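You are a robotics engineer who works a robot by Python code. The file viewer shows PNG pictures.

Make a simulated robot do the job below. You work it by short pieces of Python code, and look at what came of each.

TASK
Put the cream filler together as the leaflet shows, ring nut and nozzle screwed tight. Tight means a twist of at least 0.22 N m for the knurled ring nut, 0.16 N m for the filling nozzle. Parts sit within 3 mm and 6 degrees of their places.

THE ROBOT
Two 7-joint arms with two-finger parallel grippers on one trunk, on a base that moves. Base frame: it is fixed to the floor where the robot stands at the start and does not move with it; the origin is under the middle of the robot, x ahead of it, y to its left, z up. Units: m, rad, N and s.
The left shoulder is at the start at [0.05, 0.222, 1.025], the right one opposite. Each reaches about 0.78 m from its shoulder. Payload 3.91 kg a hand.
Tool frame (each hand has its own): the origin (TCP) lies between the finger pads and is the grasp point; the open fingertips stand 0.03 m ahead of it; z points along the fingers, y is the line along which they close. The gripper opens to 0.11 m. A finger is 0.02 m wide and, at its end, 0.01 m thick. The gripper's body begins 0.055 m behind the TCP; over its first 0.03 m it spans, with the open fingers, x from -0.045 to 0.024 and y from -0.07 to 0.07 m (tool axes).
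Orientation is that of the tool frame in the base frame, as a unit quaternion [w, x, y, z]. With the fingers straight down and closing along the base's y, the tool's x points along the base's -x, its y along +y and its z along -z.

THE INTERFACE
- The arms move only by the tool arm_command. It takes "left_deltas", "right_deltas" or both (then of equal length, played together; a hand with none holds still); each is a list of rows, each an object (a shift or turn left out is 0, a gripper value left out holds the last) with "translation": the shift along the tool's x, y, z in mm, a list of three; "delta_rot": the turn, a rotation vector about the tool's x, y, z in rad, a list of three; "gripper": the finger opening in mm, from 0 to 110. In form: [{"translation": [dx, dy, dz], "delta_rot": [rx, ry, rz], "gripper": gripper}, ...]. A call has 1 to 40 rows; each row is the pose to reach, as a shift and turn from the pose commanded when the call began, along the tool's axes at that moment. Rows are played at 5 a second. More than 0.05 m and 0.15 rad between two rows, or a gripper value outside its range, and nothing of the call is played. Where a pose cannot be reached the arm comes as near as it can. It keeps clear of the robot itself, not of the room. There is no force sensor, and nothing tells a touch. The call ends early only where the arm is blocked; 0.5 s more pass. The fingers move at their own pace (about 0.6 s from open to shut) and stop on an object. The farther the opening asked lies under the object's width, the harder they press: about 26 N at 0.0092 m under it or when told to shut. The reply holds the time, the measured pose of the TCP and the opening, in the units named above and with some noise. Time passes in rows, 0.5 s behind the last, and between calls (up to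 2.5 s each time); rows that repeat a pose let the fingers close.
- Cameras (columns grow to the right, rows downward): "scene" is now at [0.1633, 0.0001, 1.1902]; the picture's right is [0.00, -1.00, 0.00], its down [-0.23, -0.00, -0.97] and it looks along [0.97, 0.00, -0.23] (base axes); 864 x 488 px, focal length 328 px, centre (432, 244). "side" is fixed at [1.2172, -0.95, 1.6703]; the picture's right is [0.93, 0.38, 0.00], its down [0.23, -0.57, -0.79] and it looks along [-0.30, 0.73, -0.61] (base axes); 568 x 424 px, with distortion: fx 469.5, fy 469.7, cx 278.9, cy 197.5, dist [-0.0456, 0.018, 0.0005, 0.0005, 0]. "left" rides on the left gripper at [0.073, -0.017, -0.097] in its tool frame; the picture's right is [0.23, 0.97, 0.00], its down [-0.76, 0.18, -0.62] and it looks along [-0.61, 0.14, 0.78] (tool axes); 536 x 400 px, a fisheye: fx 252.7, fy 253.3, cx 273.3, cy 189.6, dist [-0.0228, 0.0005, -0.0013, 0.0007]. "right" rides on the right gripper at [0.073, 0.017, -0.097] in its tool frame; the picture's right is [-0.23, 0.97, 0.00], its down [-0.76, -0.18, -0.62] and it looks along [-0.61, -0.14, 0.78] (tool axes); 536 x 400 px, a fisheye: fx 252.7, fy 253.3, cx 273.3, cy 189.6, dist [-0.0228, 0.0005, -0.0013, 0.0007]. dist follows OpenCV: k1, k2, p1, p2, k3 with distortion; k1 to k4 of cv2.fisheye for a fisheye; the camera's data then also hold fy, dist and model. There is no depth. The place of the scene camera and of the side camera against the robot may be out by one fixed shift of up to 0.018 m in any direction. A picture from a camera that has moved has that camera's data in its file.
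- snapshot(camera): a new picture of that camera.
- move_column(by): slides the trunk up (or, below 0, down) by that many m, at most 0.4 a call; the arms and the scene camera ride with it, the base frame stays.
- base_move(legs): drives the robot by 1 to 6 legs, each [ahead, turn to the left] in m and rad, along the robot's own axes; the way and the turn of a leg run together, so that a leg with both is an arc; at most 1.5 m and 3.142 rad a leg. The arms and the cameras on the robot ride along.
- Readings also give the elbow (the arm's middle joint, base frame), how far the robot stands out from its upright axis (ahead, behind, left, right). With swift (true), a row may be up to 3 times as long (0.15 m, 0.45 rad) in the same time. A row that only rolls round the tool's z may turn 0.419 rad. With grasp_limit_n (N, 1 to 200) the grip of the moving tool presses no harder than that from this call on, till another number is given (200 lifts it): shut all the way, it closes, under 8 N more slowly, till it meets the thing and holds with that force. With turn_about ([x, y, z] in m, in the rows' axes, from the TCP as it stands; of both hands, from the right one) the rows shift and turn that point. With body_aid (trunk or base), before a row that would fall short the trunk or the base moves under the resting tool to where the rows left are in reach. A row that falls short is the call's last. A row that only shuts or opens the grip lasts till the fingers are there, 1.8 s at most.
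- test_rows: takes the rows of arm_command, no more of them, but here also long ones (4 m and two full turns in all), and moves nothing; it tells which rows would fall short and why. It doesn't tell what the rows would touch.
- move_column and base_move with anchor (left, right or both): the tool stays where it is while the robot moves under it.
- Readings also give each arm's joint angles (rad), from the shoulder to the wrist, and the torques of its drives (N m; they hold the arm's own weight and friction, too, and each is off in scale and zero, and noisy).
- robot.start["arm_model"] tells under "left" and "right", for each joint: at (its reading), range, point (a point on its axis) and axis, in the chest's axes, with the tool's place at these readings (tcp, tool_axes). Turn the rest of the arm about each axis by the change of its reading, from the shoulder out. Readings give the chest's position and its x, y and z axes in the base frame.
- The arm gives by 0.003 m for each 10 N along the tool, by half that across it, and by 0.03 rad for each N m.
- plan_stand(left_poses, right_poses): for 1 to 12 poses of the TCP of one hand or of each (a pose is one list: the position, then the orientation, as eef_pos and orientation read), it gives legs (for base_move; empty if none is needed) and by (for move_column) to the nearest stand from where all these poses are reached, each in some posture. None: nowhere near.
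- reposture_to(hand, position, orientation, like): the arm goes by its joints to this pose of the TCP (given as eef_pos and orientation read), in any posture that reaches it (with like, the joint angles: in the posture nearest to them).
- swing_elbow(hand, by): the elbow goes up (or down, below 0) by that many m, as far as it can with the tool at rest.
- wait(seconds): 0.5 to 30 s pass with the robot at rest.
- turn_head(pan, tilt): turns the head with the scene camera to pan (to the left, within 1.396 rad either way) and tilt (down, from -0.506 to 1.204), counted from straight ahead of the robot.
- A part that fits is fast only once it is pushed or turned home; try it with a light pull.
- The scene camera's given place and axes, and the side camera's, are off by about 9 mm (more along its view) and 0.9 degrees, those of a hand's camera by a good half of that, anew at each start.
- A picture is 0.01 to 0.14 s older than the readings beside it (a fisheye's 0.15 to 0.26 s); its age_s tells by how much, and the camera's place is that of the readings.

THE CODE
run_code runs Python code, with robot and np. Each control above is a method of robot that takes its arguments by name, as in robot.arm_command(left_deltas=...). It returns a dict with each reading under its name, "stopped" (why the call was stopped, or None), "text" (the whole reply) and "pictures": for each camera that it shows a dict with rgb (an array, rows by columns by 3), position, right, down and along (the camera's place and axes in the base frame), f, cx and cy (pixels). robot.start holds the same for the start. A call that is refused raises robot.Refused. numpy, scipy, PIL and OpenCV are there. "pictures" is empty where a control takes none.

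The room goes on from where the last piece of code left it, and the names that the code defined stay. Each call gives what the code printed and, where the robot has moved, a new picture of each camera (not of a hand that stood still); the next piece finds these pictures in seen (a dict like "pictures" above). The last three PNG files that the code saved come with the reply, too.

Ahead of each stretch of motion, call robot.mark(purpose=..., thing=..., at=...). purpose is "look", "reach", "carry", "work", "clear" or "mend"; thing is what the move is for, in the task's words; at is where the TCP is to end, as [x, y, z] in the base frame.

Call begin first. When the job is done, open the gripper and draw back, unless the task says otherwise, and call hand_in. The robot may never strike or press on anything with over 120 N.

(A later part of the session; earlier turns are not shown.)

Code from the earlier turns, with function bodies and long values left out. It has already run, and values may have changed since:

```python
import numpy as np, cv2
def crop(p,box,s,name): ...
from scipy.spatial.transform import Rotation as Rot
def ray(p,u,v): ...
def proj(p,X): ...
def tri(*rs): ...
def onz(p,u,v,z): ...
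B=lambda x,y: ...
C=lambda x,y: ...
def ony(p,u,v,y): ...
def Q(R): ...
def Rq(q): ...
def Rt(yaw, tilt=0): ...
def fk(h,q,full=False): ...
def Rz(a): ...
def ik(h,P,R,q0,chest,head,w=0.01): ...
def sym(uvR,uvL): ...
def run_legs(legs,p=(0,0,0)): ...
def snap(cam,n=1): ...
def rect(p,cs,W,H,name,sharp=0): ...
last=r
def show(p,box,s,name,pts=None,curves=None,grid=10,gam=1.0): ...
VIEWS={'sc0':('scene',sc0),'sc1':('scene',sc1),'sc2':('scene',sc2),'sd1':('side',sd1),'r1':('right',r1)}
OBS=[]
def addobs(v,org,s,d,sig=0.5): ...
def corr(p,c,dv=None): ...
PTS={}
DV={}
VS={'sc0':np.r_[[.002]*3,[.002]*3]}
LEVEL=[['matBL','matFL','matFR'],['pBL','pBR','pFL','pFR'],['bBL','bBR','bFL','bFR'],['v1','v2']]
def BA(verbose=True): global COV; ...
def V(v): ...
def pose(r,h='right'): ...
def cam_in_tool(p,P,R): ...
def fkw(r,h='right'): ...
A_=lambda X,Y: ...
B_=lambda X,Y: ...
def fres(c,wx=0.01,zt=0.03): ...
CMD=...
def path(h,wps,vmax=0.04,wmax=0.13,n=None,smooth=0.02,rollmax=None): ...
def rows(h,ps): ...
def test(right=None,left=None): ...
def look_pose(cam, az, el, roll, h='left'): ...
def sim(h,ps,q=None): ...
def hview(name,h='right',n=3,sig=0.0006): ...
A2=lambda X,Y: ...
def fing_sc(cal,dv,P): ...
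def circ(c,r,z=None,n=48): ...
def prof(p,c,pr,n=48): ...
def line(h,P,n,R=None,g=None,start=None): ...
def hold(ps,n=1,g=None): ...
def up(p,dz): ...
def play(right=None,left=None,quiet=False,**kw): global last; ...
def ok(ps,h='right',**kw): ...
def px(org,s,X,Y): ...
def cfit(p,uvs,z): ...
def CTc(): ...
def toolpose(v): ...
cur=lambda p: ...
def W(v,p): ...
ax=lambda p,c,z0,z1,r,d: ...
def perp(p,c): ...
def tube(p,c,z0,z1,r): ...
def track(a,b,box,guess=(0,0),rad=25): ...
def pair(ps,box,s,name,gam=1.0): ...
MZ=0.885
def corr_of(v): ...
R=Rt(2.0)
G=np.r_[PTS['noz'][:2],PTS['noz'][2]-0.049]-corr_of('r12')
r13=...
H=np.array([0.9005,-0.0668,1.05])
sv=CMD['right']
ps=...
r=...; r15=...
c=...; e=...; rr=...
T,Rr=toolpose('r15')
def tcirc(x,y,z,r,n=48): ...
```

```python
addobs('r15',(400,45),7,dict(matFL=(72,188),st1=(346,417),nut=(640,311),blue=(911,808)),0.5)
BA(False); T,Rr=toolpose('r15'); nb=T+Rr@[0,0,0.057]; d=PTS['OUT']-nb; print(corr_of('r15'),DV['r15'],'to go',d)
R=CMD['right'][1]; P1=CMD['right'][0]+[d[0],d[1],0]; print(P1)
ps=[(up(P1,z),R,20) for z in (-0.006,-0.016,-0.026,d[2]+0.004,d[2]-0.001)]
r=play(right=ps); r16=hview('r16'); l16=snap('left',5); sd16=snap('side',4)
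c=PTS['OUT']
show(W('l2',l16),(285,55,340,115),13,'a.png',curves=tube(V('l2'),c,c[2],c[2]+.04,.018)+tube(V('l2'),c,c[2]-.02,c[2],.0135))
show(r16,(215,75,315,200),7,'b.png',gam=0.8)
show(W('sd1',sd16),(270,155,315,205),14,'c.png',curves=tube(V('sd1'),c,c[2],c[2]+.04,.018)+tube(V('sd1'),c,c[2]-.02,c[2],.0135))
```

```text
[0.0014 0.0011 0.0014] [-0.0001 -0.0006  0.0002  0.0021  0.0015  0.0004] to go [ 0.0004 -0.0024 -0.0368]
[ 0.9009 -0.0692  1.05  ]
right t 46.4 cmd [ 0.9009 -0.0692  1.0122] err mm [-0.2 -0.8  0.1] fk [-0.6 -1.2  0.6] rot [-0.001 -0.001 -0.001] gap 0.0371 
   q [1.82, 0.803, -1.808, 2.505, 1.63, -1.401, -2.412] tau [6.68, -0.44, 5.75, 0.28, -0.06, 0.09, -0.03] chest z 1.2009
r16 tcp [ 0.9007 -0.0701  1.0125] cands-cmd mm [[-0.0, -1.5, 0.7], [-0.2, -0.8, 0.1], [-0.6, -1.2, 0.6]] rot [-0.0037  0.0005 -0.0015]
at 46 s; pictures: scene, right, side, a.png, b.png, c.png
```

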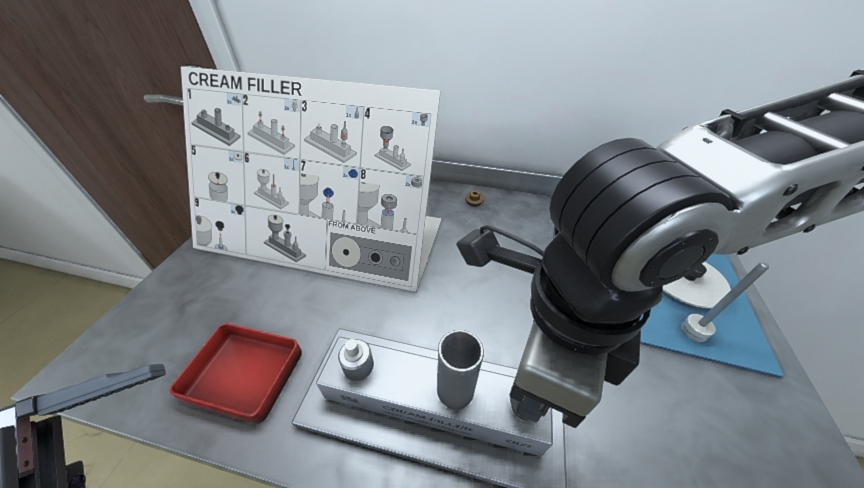

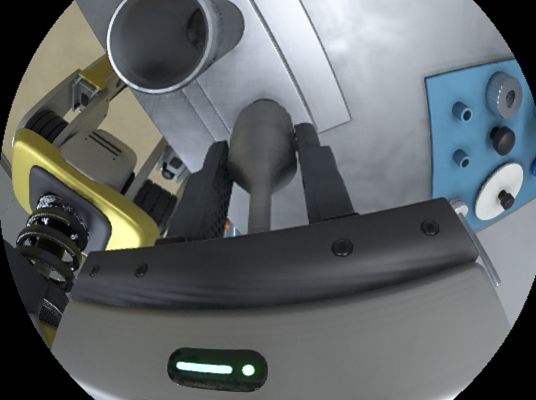

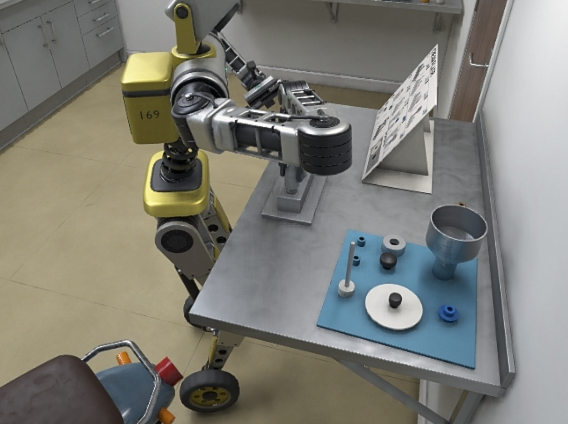

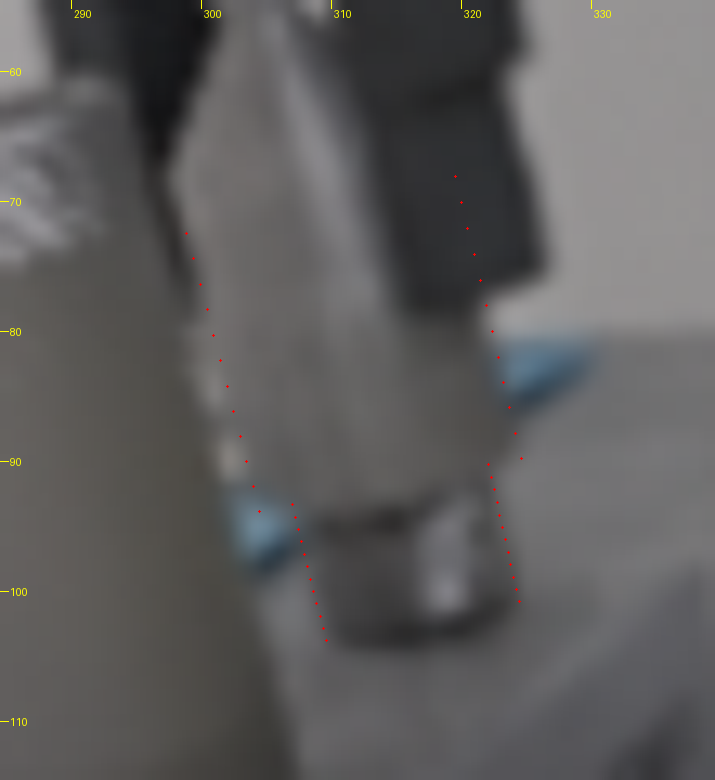

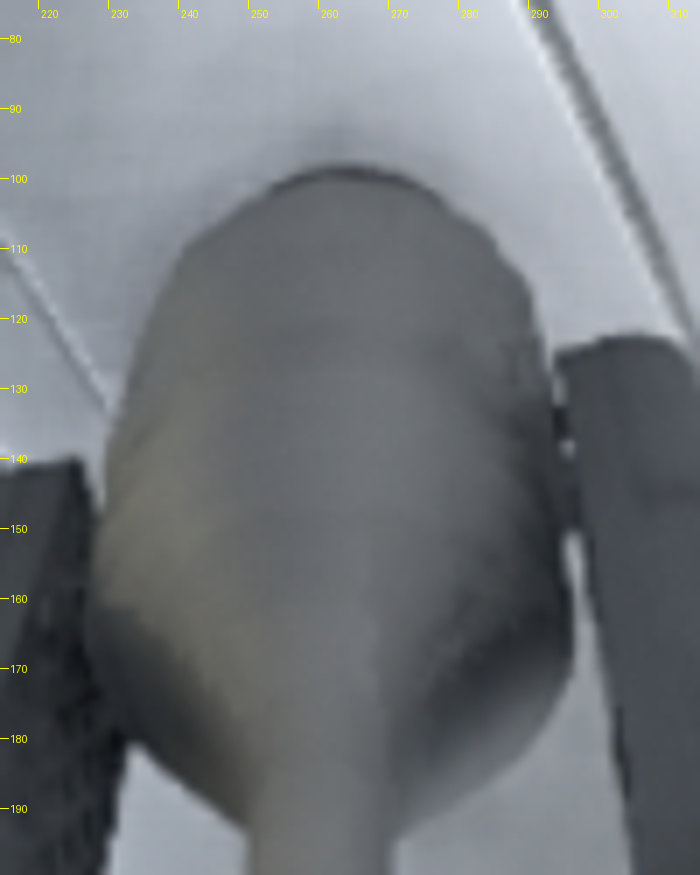

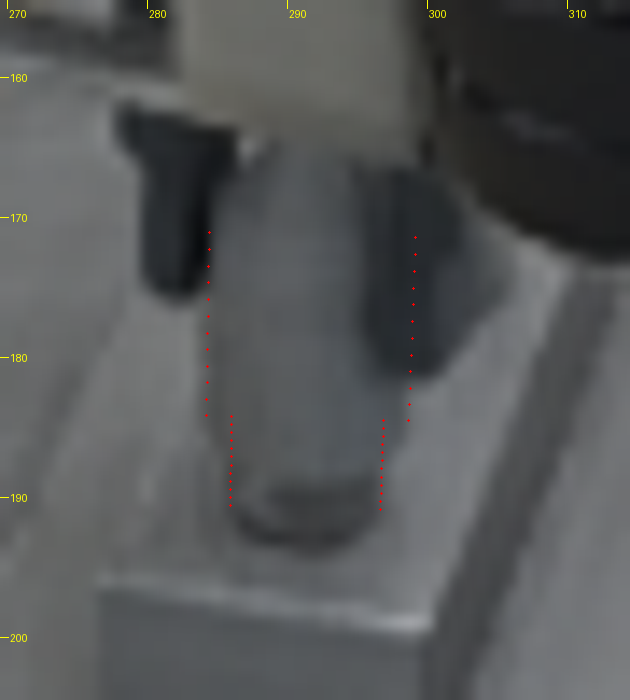

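```python
def jac(h,q):
    P,Rr=fk(h,q); J=np.zeros((6,7))
    for i in range(7):
        dq=np.array(q,float);dq[i]+=1e-5; p,r_=fk(h,dq); J[:3,i]=(p-P)/1e-5; J[3:,i]=Rot.from_matrix(r_@Rr.T).as_rotvec()/1e-5
    return J
def zerr(): return round(1000*(np.mean([pose(last)[0][2],fkw(last)[0][2]])-CMD['right'][0][2]),1)
P2=CMD['right'][0].copy()
ps=[(up(P2,-0.003),R,20),(up(P2,-0.006),R,20)]
robot.mark(purpose="work",thing="screw on the filling nozzle",at=[P2[0],P2[1],0.995])
if ok(ps):
    r=play(right=ps); r17=hview('r17'); l17=snap('left',5)
    print(track(l16,l17,(305,55,330,82),(0,0),12),proj(V('l2'),[P2,up(P2,-.006)]))
    pair([l16,l17],(290,55,340,115),12,'a.png')
```

```text
right t 47.0 cmd [ 0.9009 -0.0692  1.0062] err mm [-1.  -0.3  0.7] fk [-0.4 -1.1  1. ] rot [-0.002 -0.004 -0.001] gap 0.0371 
   q [1.805, 0.801, -1.82, 2.505, 1.604, -1.395, -2.409] tau [6.96, -0.77, 5.75, 0.4, -0.08, 0.12, -0.03] chest z 1.2009
r17 tcp [ 0.9003 -0.0697  1.007 ] cands-cmd mm [[-1.1, -0.6, 1.4], [-1.0, -0.3, 0.7], [-0.4, -1.1, 1.0]] rot [-0.0015 -0.0019 -0.0019]
(array([1.0438, 3.6774]), 0.9638510346412659) [[308.1879  61.9936]
 [309.0472  65.2973]]
at 47 s; pictures: scene, right, side, a.png
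```

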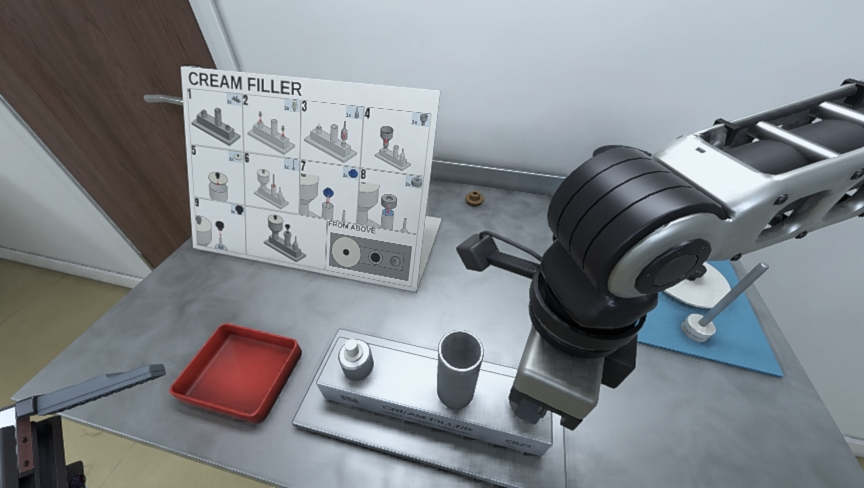

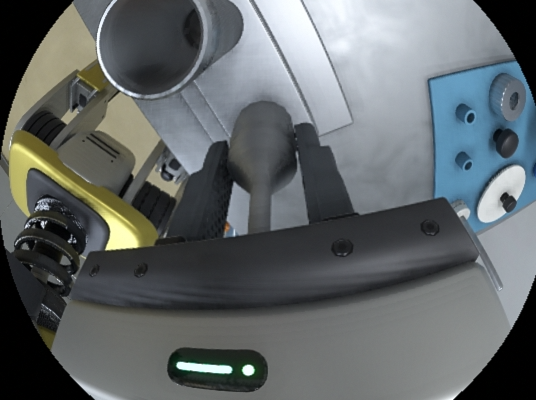

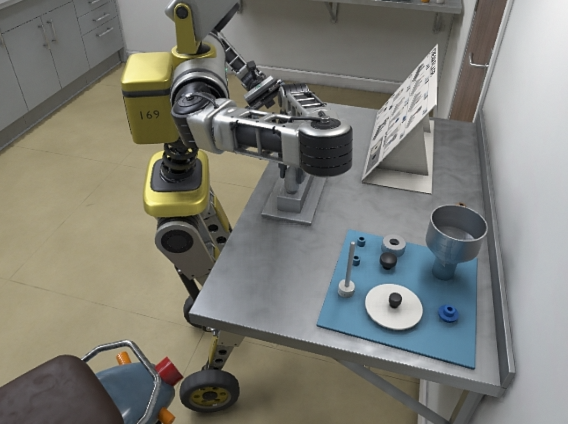

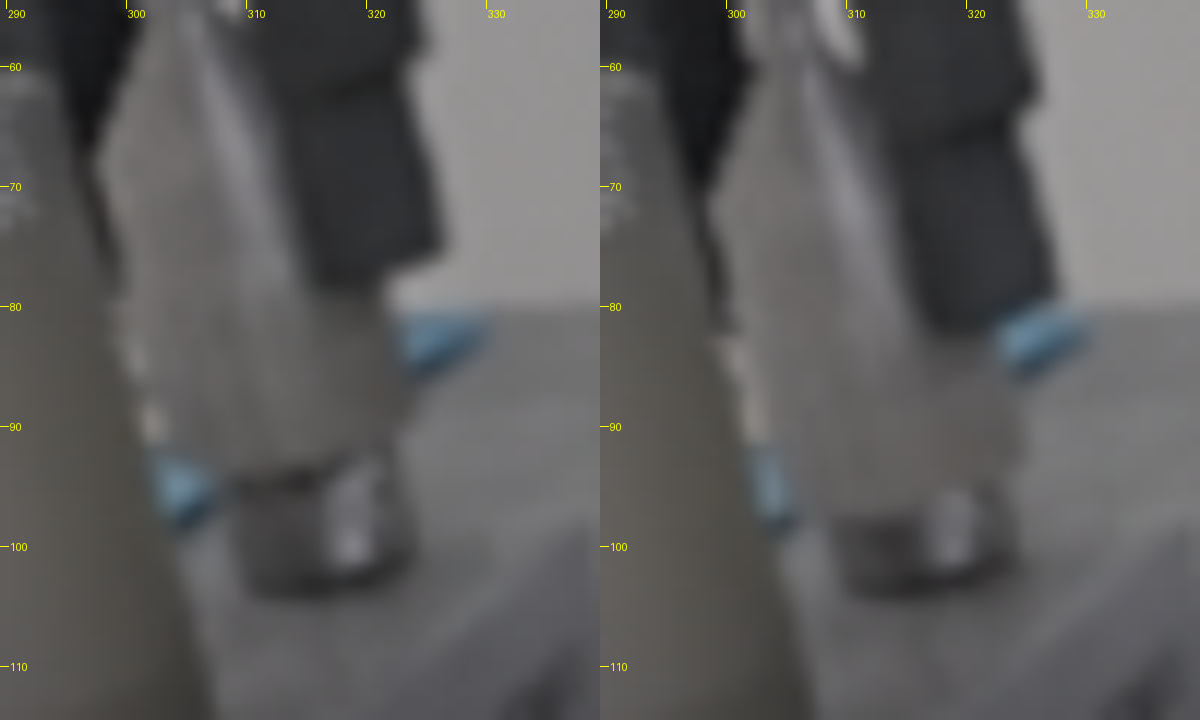

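```python
ps=[(up(P2,-0.009),R,20),(up(P2,-0.012),R,20)]
r=play(right=ps); r18=hview('r18'); l18=snap('left',5)
print(track(l17,l18,(305,55,330,78),(0,0),12))
pair([l17,l18],(290,55,340,115),12,'a.png')
```

```text
right t 47.7 cmd [ 0.9009 -0.0692  1.0002] err mm [ 0.5 -1.5  0.6] fk [-0.9 -1.2  0.6] rot [-0.007  0.002 -0.001] gap 0.0373 
   q [1.787, 0.798, -1.834, 2.501, 1.581, -1.388, -2.409] tau [7.14, 0.56, 6.6, -0.36, -0.34, 0.0, -0.09] chest z 1.2009
r18 tcp [ 0.9007 -0.0701  1.0004] cands-cmd mm [[-0.3, -0.5, -0.5], [0.5, -1.5, 0.6], [-0.9, -1.2, 0.6]] rot [-0.0049  0.0031 -0.001 ]
(array([0.9691, 3.6446]), 0.9891324639320374)
at 48 s; pictures: scene, right, side, a.png
```

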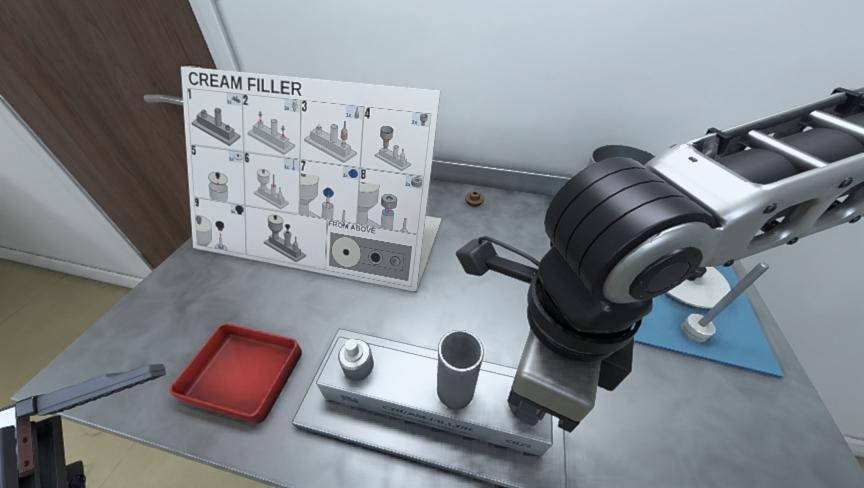

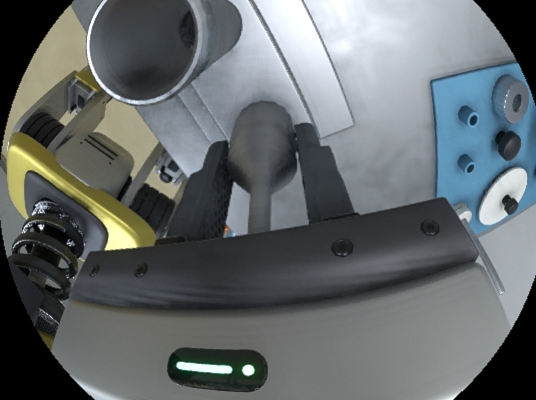

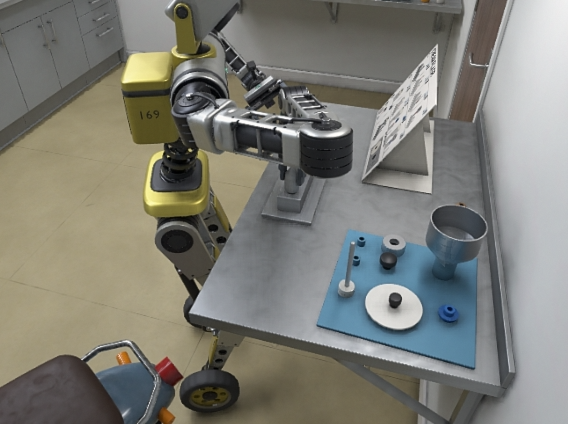

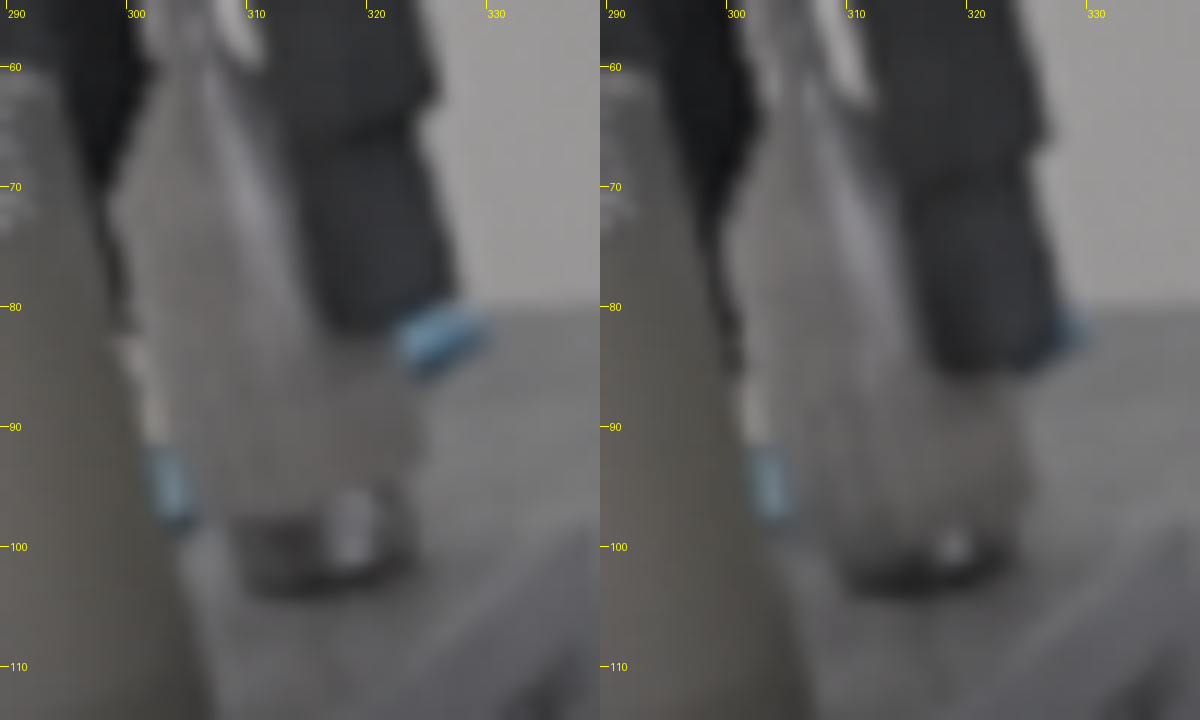

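```python
ps=[(up(P2,-0.015),R,20)]
r=play(right=ps); r19=hview('r19'); l19=snap('left',5)
print(track(l18,l19,(305,55,330,78),(0,0),12)); print(track(r18,r19,(235,150,295,215),(0,0),8))
```

```text
right t 48.1 cmd [ 0.9009 -0.0692  0.9972] err mm [ 0.5 -1.5  3.6] fk [-1.1 -0.3  3.2] rot [-0.004  0.002 -0.001] gap 0.0371 
   q [1.785, 0.799, -1.834, 2.499, 1.58, -1.388, -2.409] tau [5.81, 0.22, 4.43, -0.47, -0.63, 0.13, -0.1] chest z 1.2009
r19 tcp [ 0.9006 -0.07    1.0003] cands-cmd mm [[-0.2, -0.5, 2.5], [0.5, -1.5, 3.6], [-1.1, -0.3, 3.2]] rot [-0.0047  0.0029 -0.0017]
(array([0.1951, 0.8826]), 0.9923977255821228)
(array([-0.2979, -0.0494]), 0.9948639273643494)
at 48 s; pictures: scene, side
```

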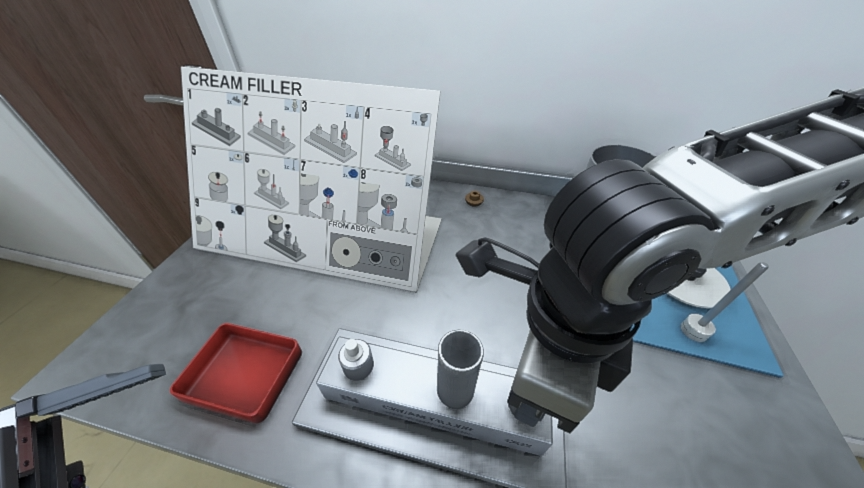

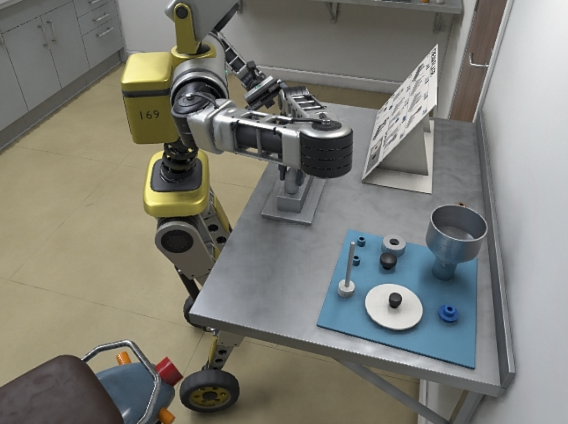

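```python
psi=4.6
def twist(dpsi,step=0.35,P=None,g=None):
    global psi
    n=int(np.ceil(abs(dpsi)/step)); P=CMD['right'][0] if P is None else P; g=CMD['right'][2] if g is None else g
    ps=[(np.array(P),Rt(psi+dpsi*(i+1)/n),g) for i in range(n)]; psi+=dpsi; return ps
ps=twist(-2.1)
if ok(ps):
    r=play(right=ps,grasp_limit_n=15); r20=hview('r20'); l20=snap('left',5)
    pair([l19,l20],(290,45,340,115),12,'a.png'); pair([r19,r20],(215,85,315,215),6,'b.png',0.8)
```

```text
right t 49.9 cmd [ 0.9009 -0.0692  0.9972] err mm [-1.9  2.1  2.2] fk [-1.6  1.1  2.7] rot [0.006 0.004 0.005] gap 0.0372 
   q [1.796, 0.799, -1.85, 2.503, 1.573, -1.368, -0.316] tau [6.14, 1.05, 3.89, -0.25, -0.32, -1.1, -0.03] chest z 1.2013
r20 tcp [ 0.8998 -0.068   0.9998] cands-cmd mm [[0.1, 0.5, 2.9], [-1.9, 2.1, 2.2], [-1.6, 1.1, 2.7]] rot [0.0055 0.0056 0.0074]
at 50 s; pictures: scene, right, side, a.png, b.png
```

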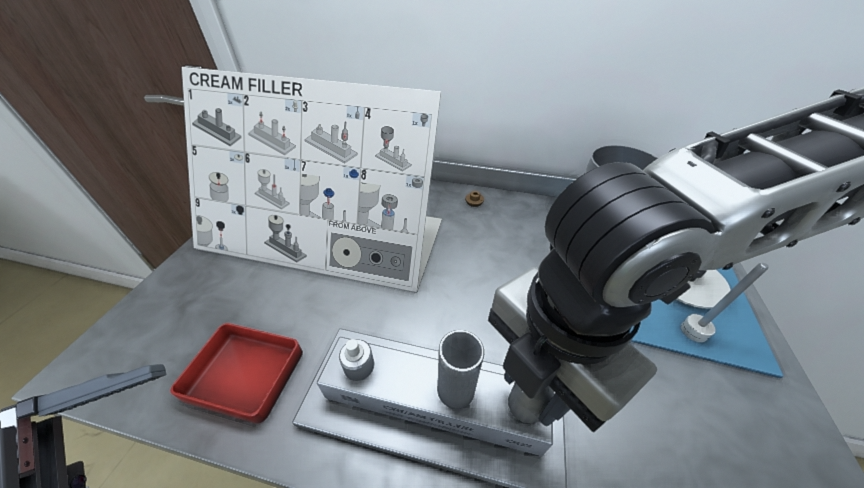

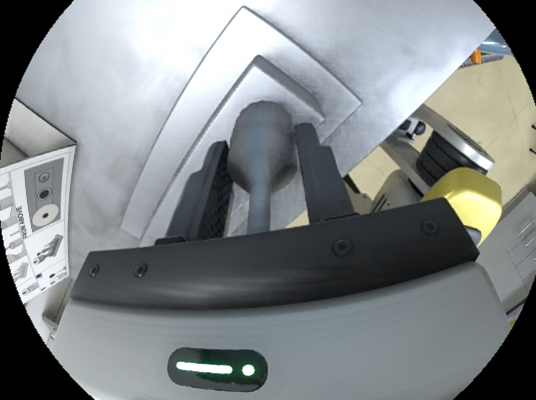

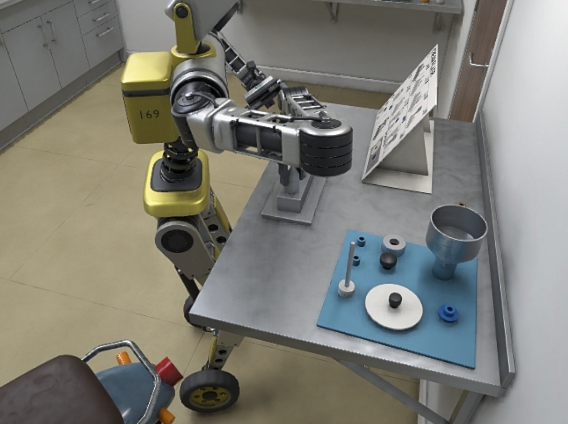

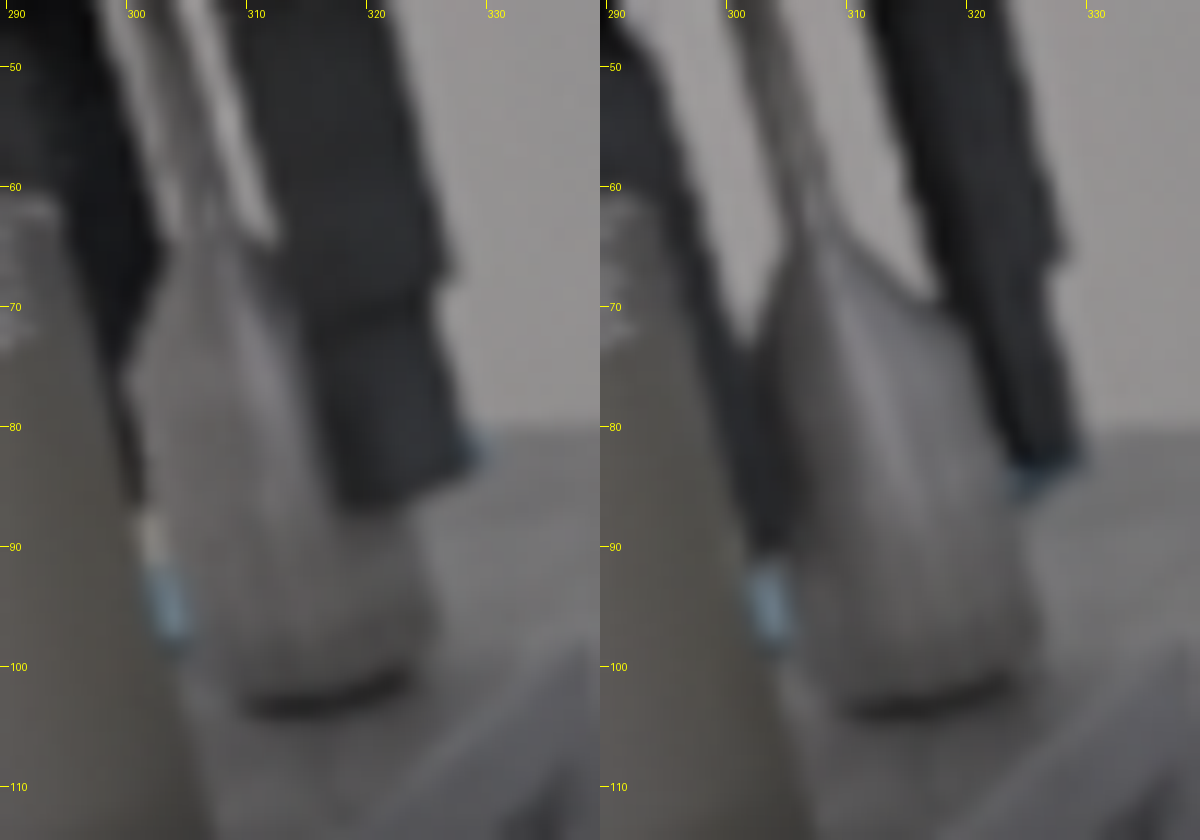

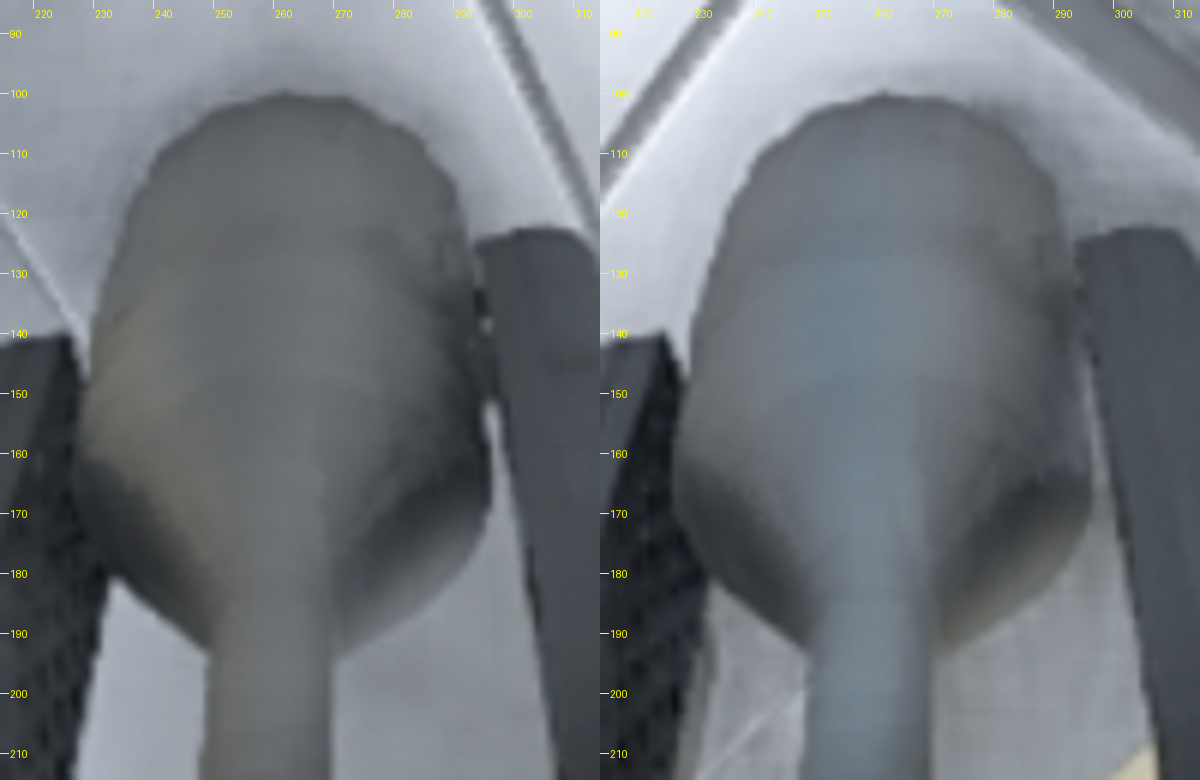

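```python
CN=np.array([0.9007,-0.0684]); ecc=np.array([0.0014,0,0])
def twist_c(dpsi,C,ecc,z1,step=0.145,g=None):
    global psi
    n=int(np.ceil(abs(dpsi)/step)); z0=CMD['right'][0][2]; g=CMD['right'][2] if g is None else g; ps=[]
    for i in range(n):
        u=(i+1)/n; Rr=Rt(psi+dpsi*u); ps.append((np.r_[C,z0+(z1-z0)*u]-Rr@ecc,Rr,g))
    return ps
for st in (0.35,0.145):
    ps=twist_c(-1.7,CN,ecc,0.9968,st)
    try:
        good=ok(ps); print(st,good)
    except robot.Refused as e: print(st,'refused',e)
ps=twist_c(-1.7,CN,ecc,0.9968,0.35)
try:
    r=play(right=ps)
except robot.Refused as e:
    print('refused',e); ps=twist_c(-1.7,CN,ecc,0.9968); r=play(right=ps)
psi-=1.7
r21=hview('r21'); l21=snap('left',5)
pair([l20,l21],(290,45,340,115),12,'a.png'); pair([r20,r21],(215,85,315,215),6,'b.png',0.8)
```

```text
0.35 True
0.145 True
refused row 1 steps farther than a row can; nothing moved
right t 52.6 cmd [ 0.9017 -0.0674  0.9968] err mm [-0.5 -0.4  2.9] fk [-2.3 -0.4  1.9] rot [ 0.002 -0.004  0.004] gap 0.0372 
   q [1.792, 0.794, -1.84, 2.501, 1.573, -1.382, 1.393] tau [5.9, 0.04, 4.64, 0.09, -0.38, 0.16, -0.01] chest z 1.1991
r21 tcp [ 0.9002 -0.068   0.9993] cands-cmd mm [[-1.8, -0.9, 2.7], [-0.5, -0.4, 2.9], [-2.3, -0.4, 1.9]] rot [ 0.0021 -0.0041  0.0036]
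at 53 s; pictures: scene, right, side, a.png, b.png
```

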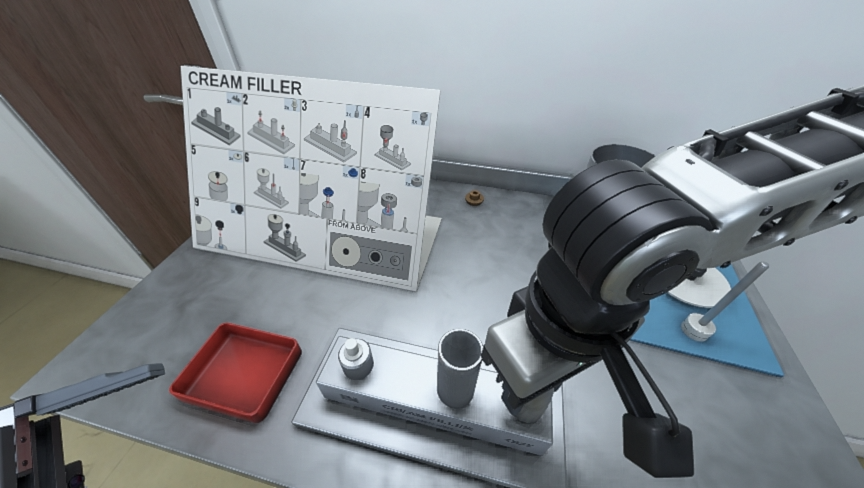

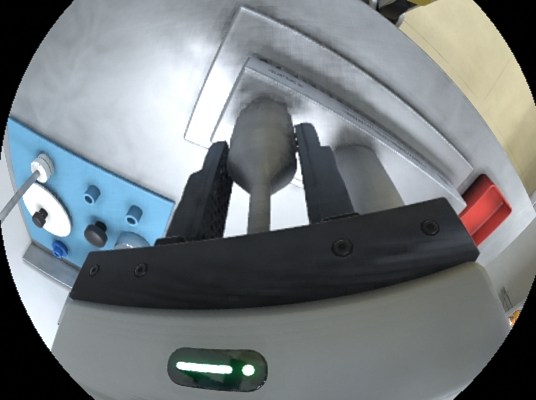

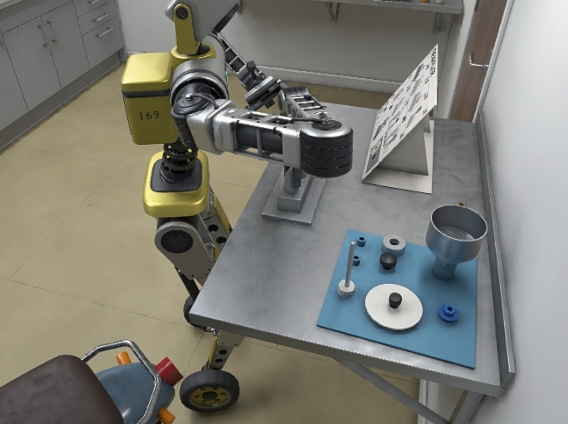

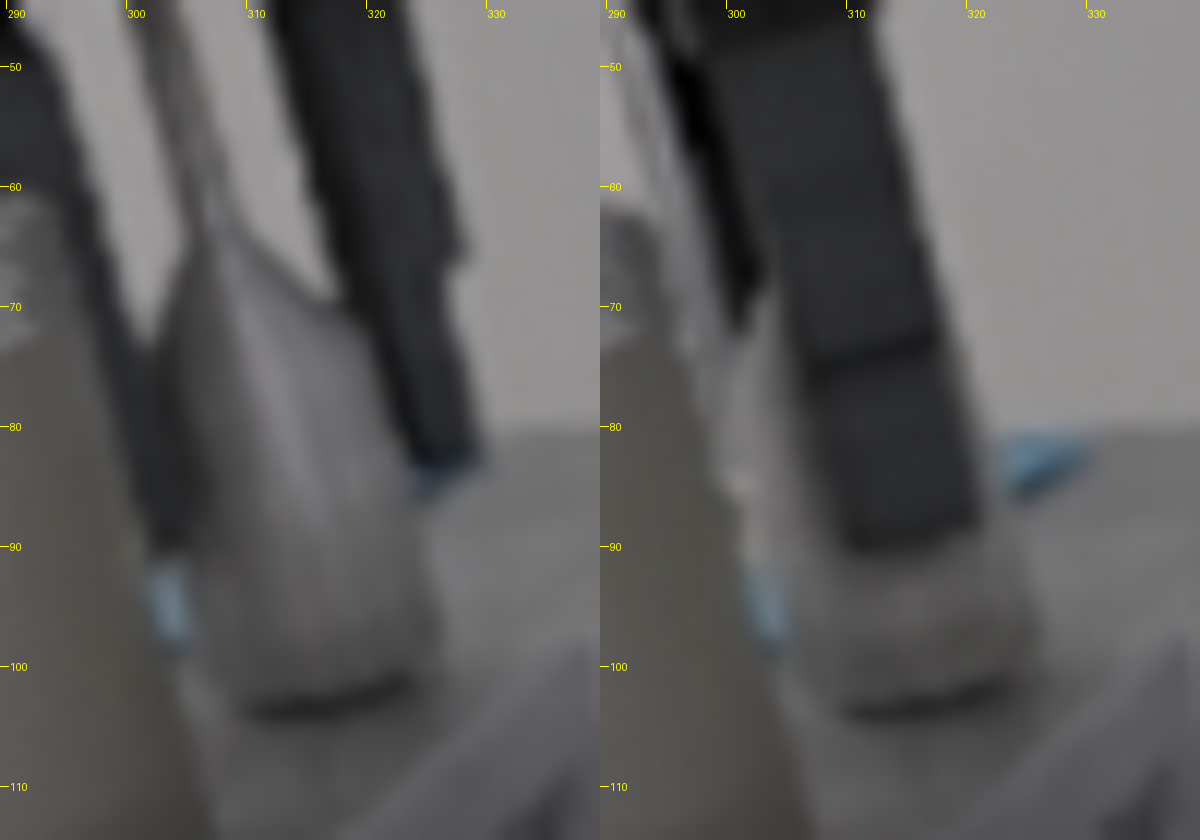

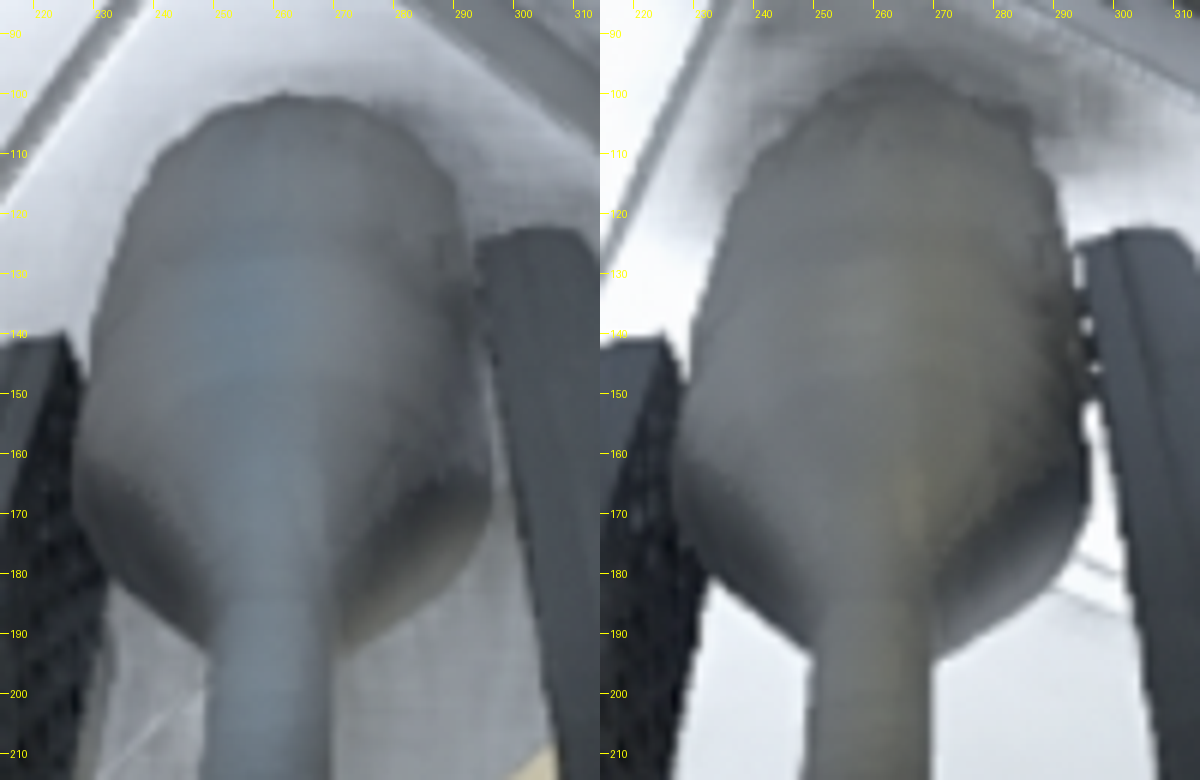

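```python
ps=twist_c(-1.55,np.array([0.9001,-0.0686]),np.array([0.001,0,0]),0.9964)
if ok(ps):
    r=play(right=ps); psi-=1.55
    r22=hview('r22'); l22=snap('left',5)
    pair([l20,l22],(290,45,340,115),12,'a.png'); pair([r21,r22],(215,85,315,215),6,'b.png',0.8)
```

```text
right t 55.2 cmd [ 0.9008 -0.0693  0.9964] err mm [-0.7 -0.   1.4] fk [-1.2  0.4  1.6] rot [0.    0.    0.003] gap 0.0372 
   q [1.796, 0.796, -1.85, 2.501, 1.573, -1.377, 2.939] tau [6.14, 0.13, 5.06, 0.05, -0.26, 0.24, -0.01] chest z 1.1996
r22 tcp [ 0.9003 -0.0692  0.9976] cands-cmd mm [[-0.2, 0.1, 1.8], [-0.7, -0.0, 1.4], [-1.2, 0.4, 1.6]] rot [-0.0021 -0.0008  0.0047]
at 55 s; pictures: scene, right, side, a.png, b.png
```

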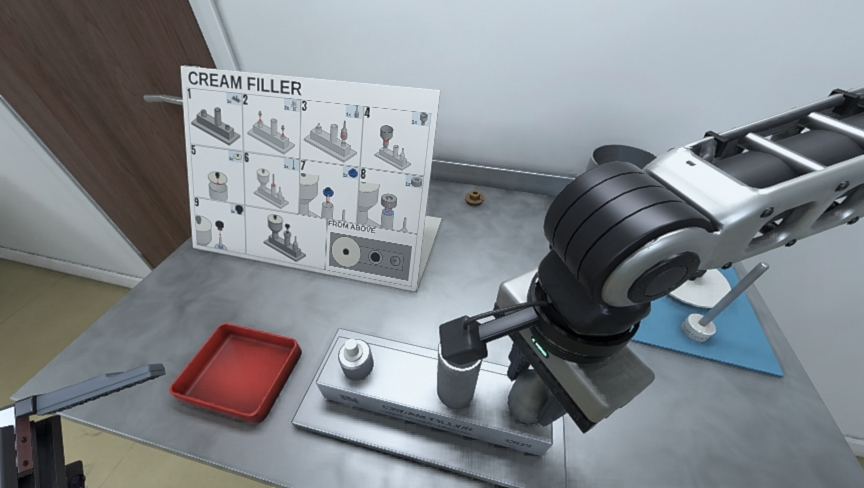

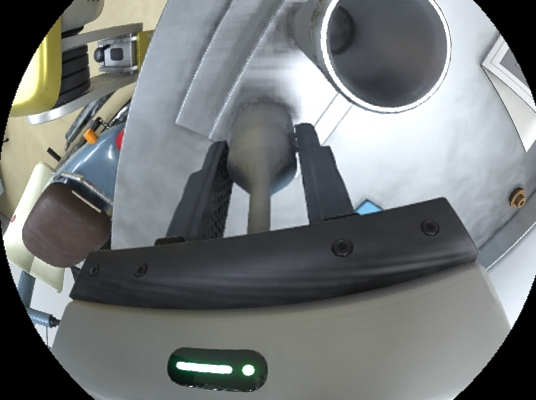

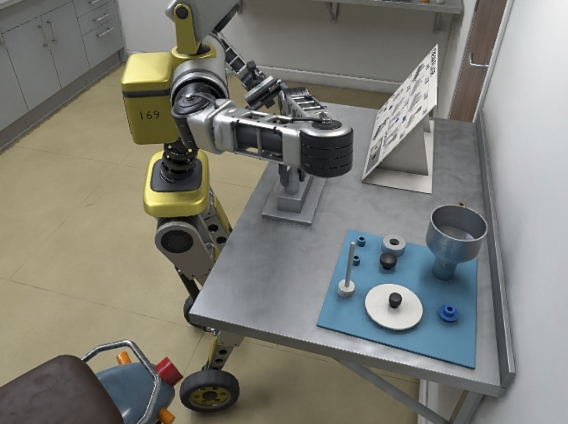

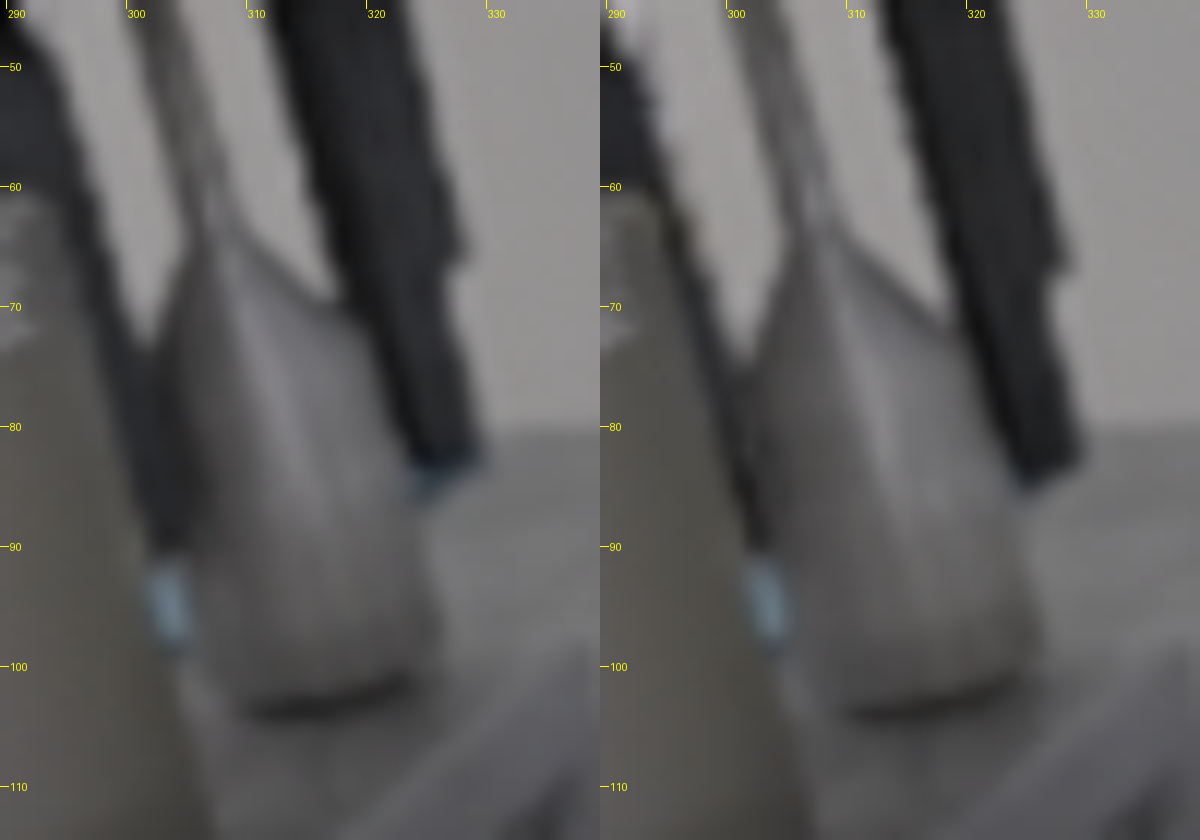

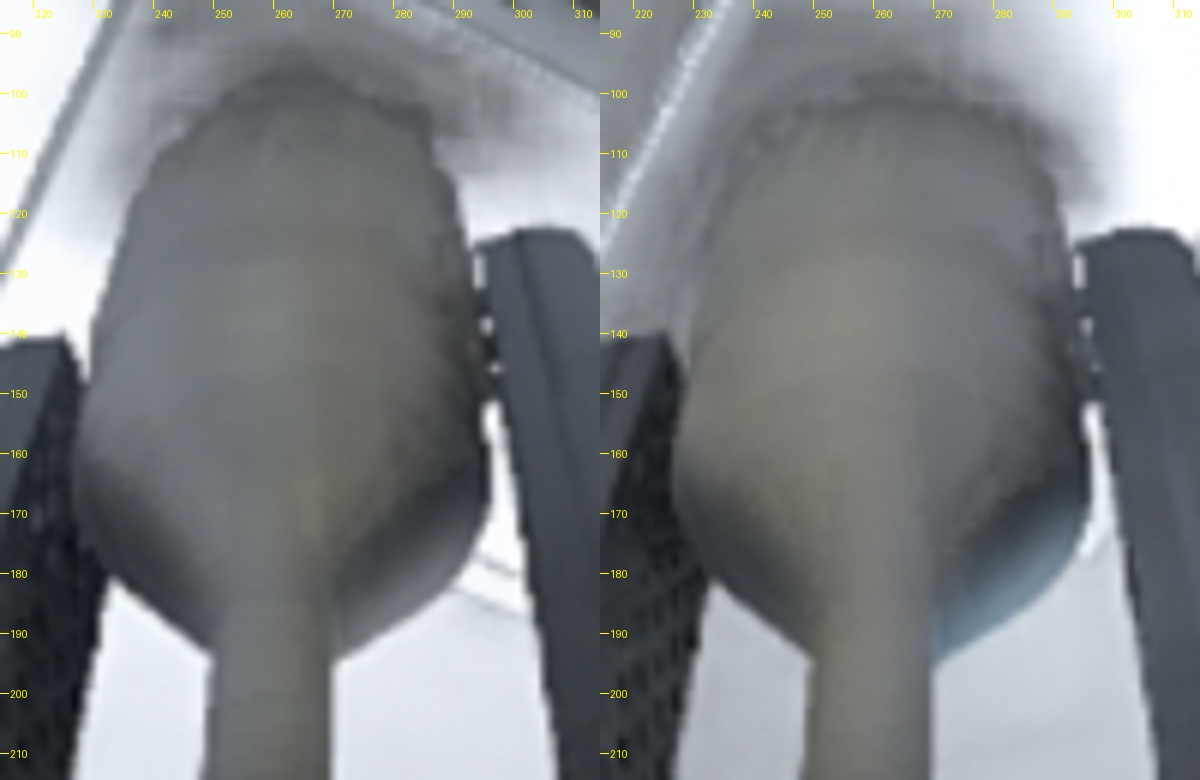

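```python
Pc=np.array([0.9002,-0.0686,0.9974])
P0_,R0_,_=CMD['right']
ps=[(P0_,R0_,47),(Pc,Rt(psi+0.14),47)]; psi+=0.14
ps+=twist(4.9-psi,0.41,P=Pc,g=47); ps+=hold(ps[-1],1,20)
if ok(ps):
    r=play(right=ps); r23=hview('r23'); l23=snap('left',5)
    Pc2=up(Pc,-0.0012)
    ps=[(Pc2,Rt(psi-0.12),20)]; psi-=0.12; ps+=twist(-1.9,0.32,P=Pc2,g=20)
    r=play(right=ps); r24=hview('r24'); l24=snap('left',5)
    pair([l22,l24],(290,45,340,115),12,'a.png'); pair([r23,r24],(215,85,315,215),6,'b.png',0.8)
```

```text
TEST: right hand would fall short: row 10, 11, 12, 13, 14, 15, 16, 17 (row 10: joint 3, 4, 7 at its end (1 is at the shoulder); short by 0.002 m and 2.758 rad; another posture of the arm reaches the last pose; with body_aid the robot looks for a place from which the rows are in reach)
at 55 s; pictures: scene, side
```

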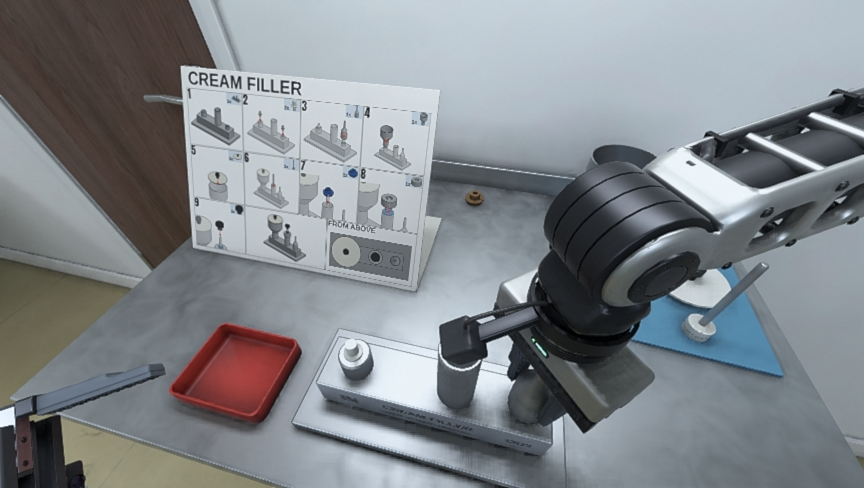

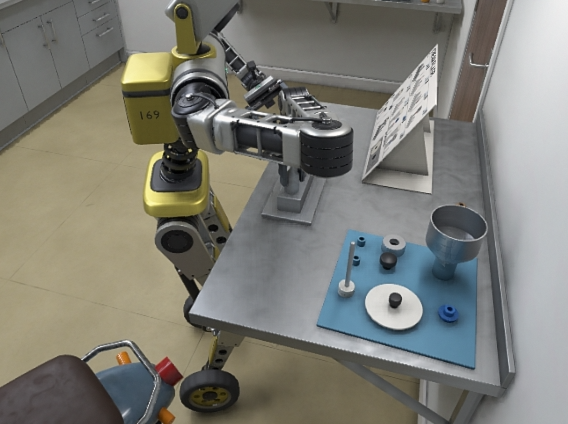

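```python
def rows(h,ps):
    P0,R0_,_=CMD[h]; out=[]; prev=np.zeros(3)
    for P,R,g in ps:
        v=Rot.from_matrix(R0_.T@R).as_rotvec(); n=np.linalg.norm(v)
        if n>1e-9:
            v=min([v*(n+2*np.pi*k)/n for k in (-1,0,1)],key=lambda w:np.linalg.norm(w-prev))
        prev=v; out.append(dict(translation=(R0_.T@(P-P0)*1000).tolist(),delta_rot=v.tolist(),gripper=float(g)))
    return out
psi=-0.75; assert np.allclose(Rt(psi),CMD['right'][1],atol=1e-6)
ps=[(P0_,R0_,47),(Pc,Rt(psi+0.14),47)]; psi+=0.14
ps+=twist(4.9-psi,0.41,P=Pc,g=47); ps+=hold(ps[-1],1,20)
if ok(ps):
    r=play(right=ps); r23=hview('r23'); l23=snap('left',5)
    Pc2=up(Pc,-0.0012)
    ps=[(Pc2,Rt(psi-0.12),20)]; psi-=0.12; ps+=twist(-1.9,0.32,P=Pc2,g=20)
    r=play(right=ps); r24=hview('r24'); l24=snap('left',5)
    pair([l22,l24],(290,45,340,115),12,'a.png'); pair([r23,r24],(215,85,315,215),6,'b.png',0.8)
```

```text
right t 59.9 cmd [ 0.9002 -0.0686  0.9974] err mm [-0.6  1.  -0.1] fk [-1.2  0.1 -0.1] rot [-0.002  0.001 -0.001] gap 0.0367 
   q [1.812, 0.792, -1.85, 2.503, 1.587, -1.374, -2.702] tau [6.44, -0.51, 5.68, 0.25, 0.05, 0.06, 0.0] chest z 1.1958
r23 tcp [ 0.8999 -0.0684  0.9974] cands-cmd mm [[0.6, -0.5, 0.2], [-0.6, 1.0, -0.1], [-1.2, 0.1, -0.1]] rot [-0.0009 -0.0008 -0.0041]
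right t 61.7 cmd [ 0.9002 -0.0686  0.9962] err mm [0.3 2.1 0.3] fk [-1.9  0.1  0.1] rot [ 0.002  0.002 -0.001] gap 0.0364 
   q [1.796, 0.794, -1.838, 2.503, 1.583, -1.381, -0.684] tau [6.35, -0.34, 5.69, 0.39, -0.02, -0.14, 0.01] chest z 1.1956
r24 tcp [ 0.8996 -0.0681  0.9968] cands-cmd mm [[-0.7, -0.1, 1.9], [0.3, 2.1, 0.3], [-1.9, 0.1, 0.1]] rot [ 0.0007  0.0031 -0.001 ]
at 62 s; pictures: scene, right, side, a.png, b.png
```

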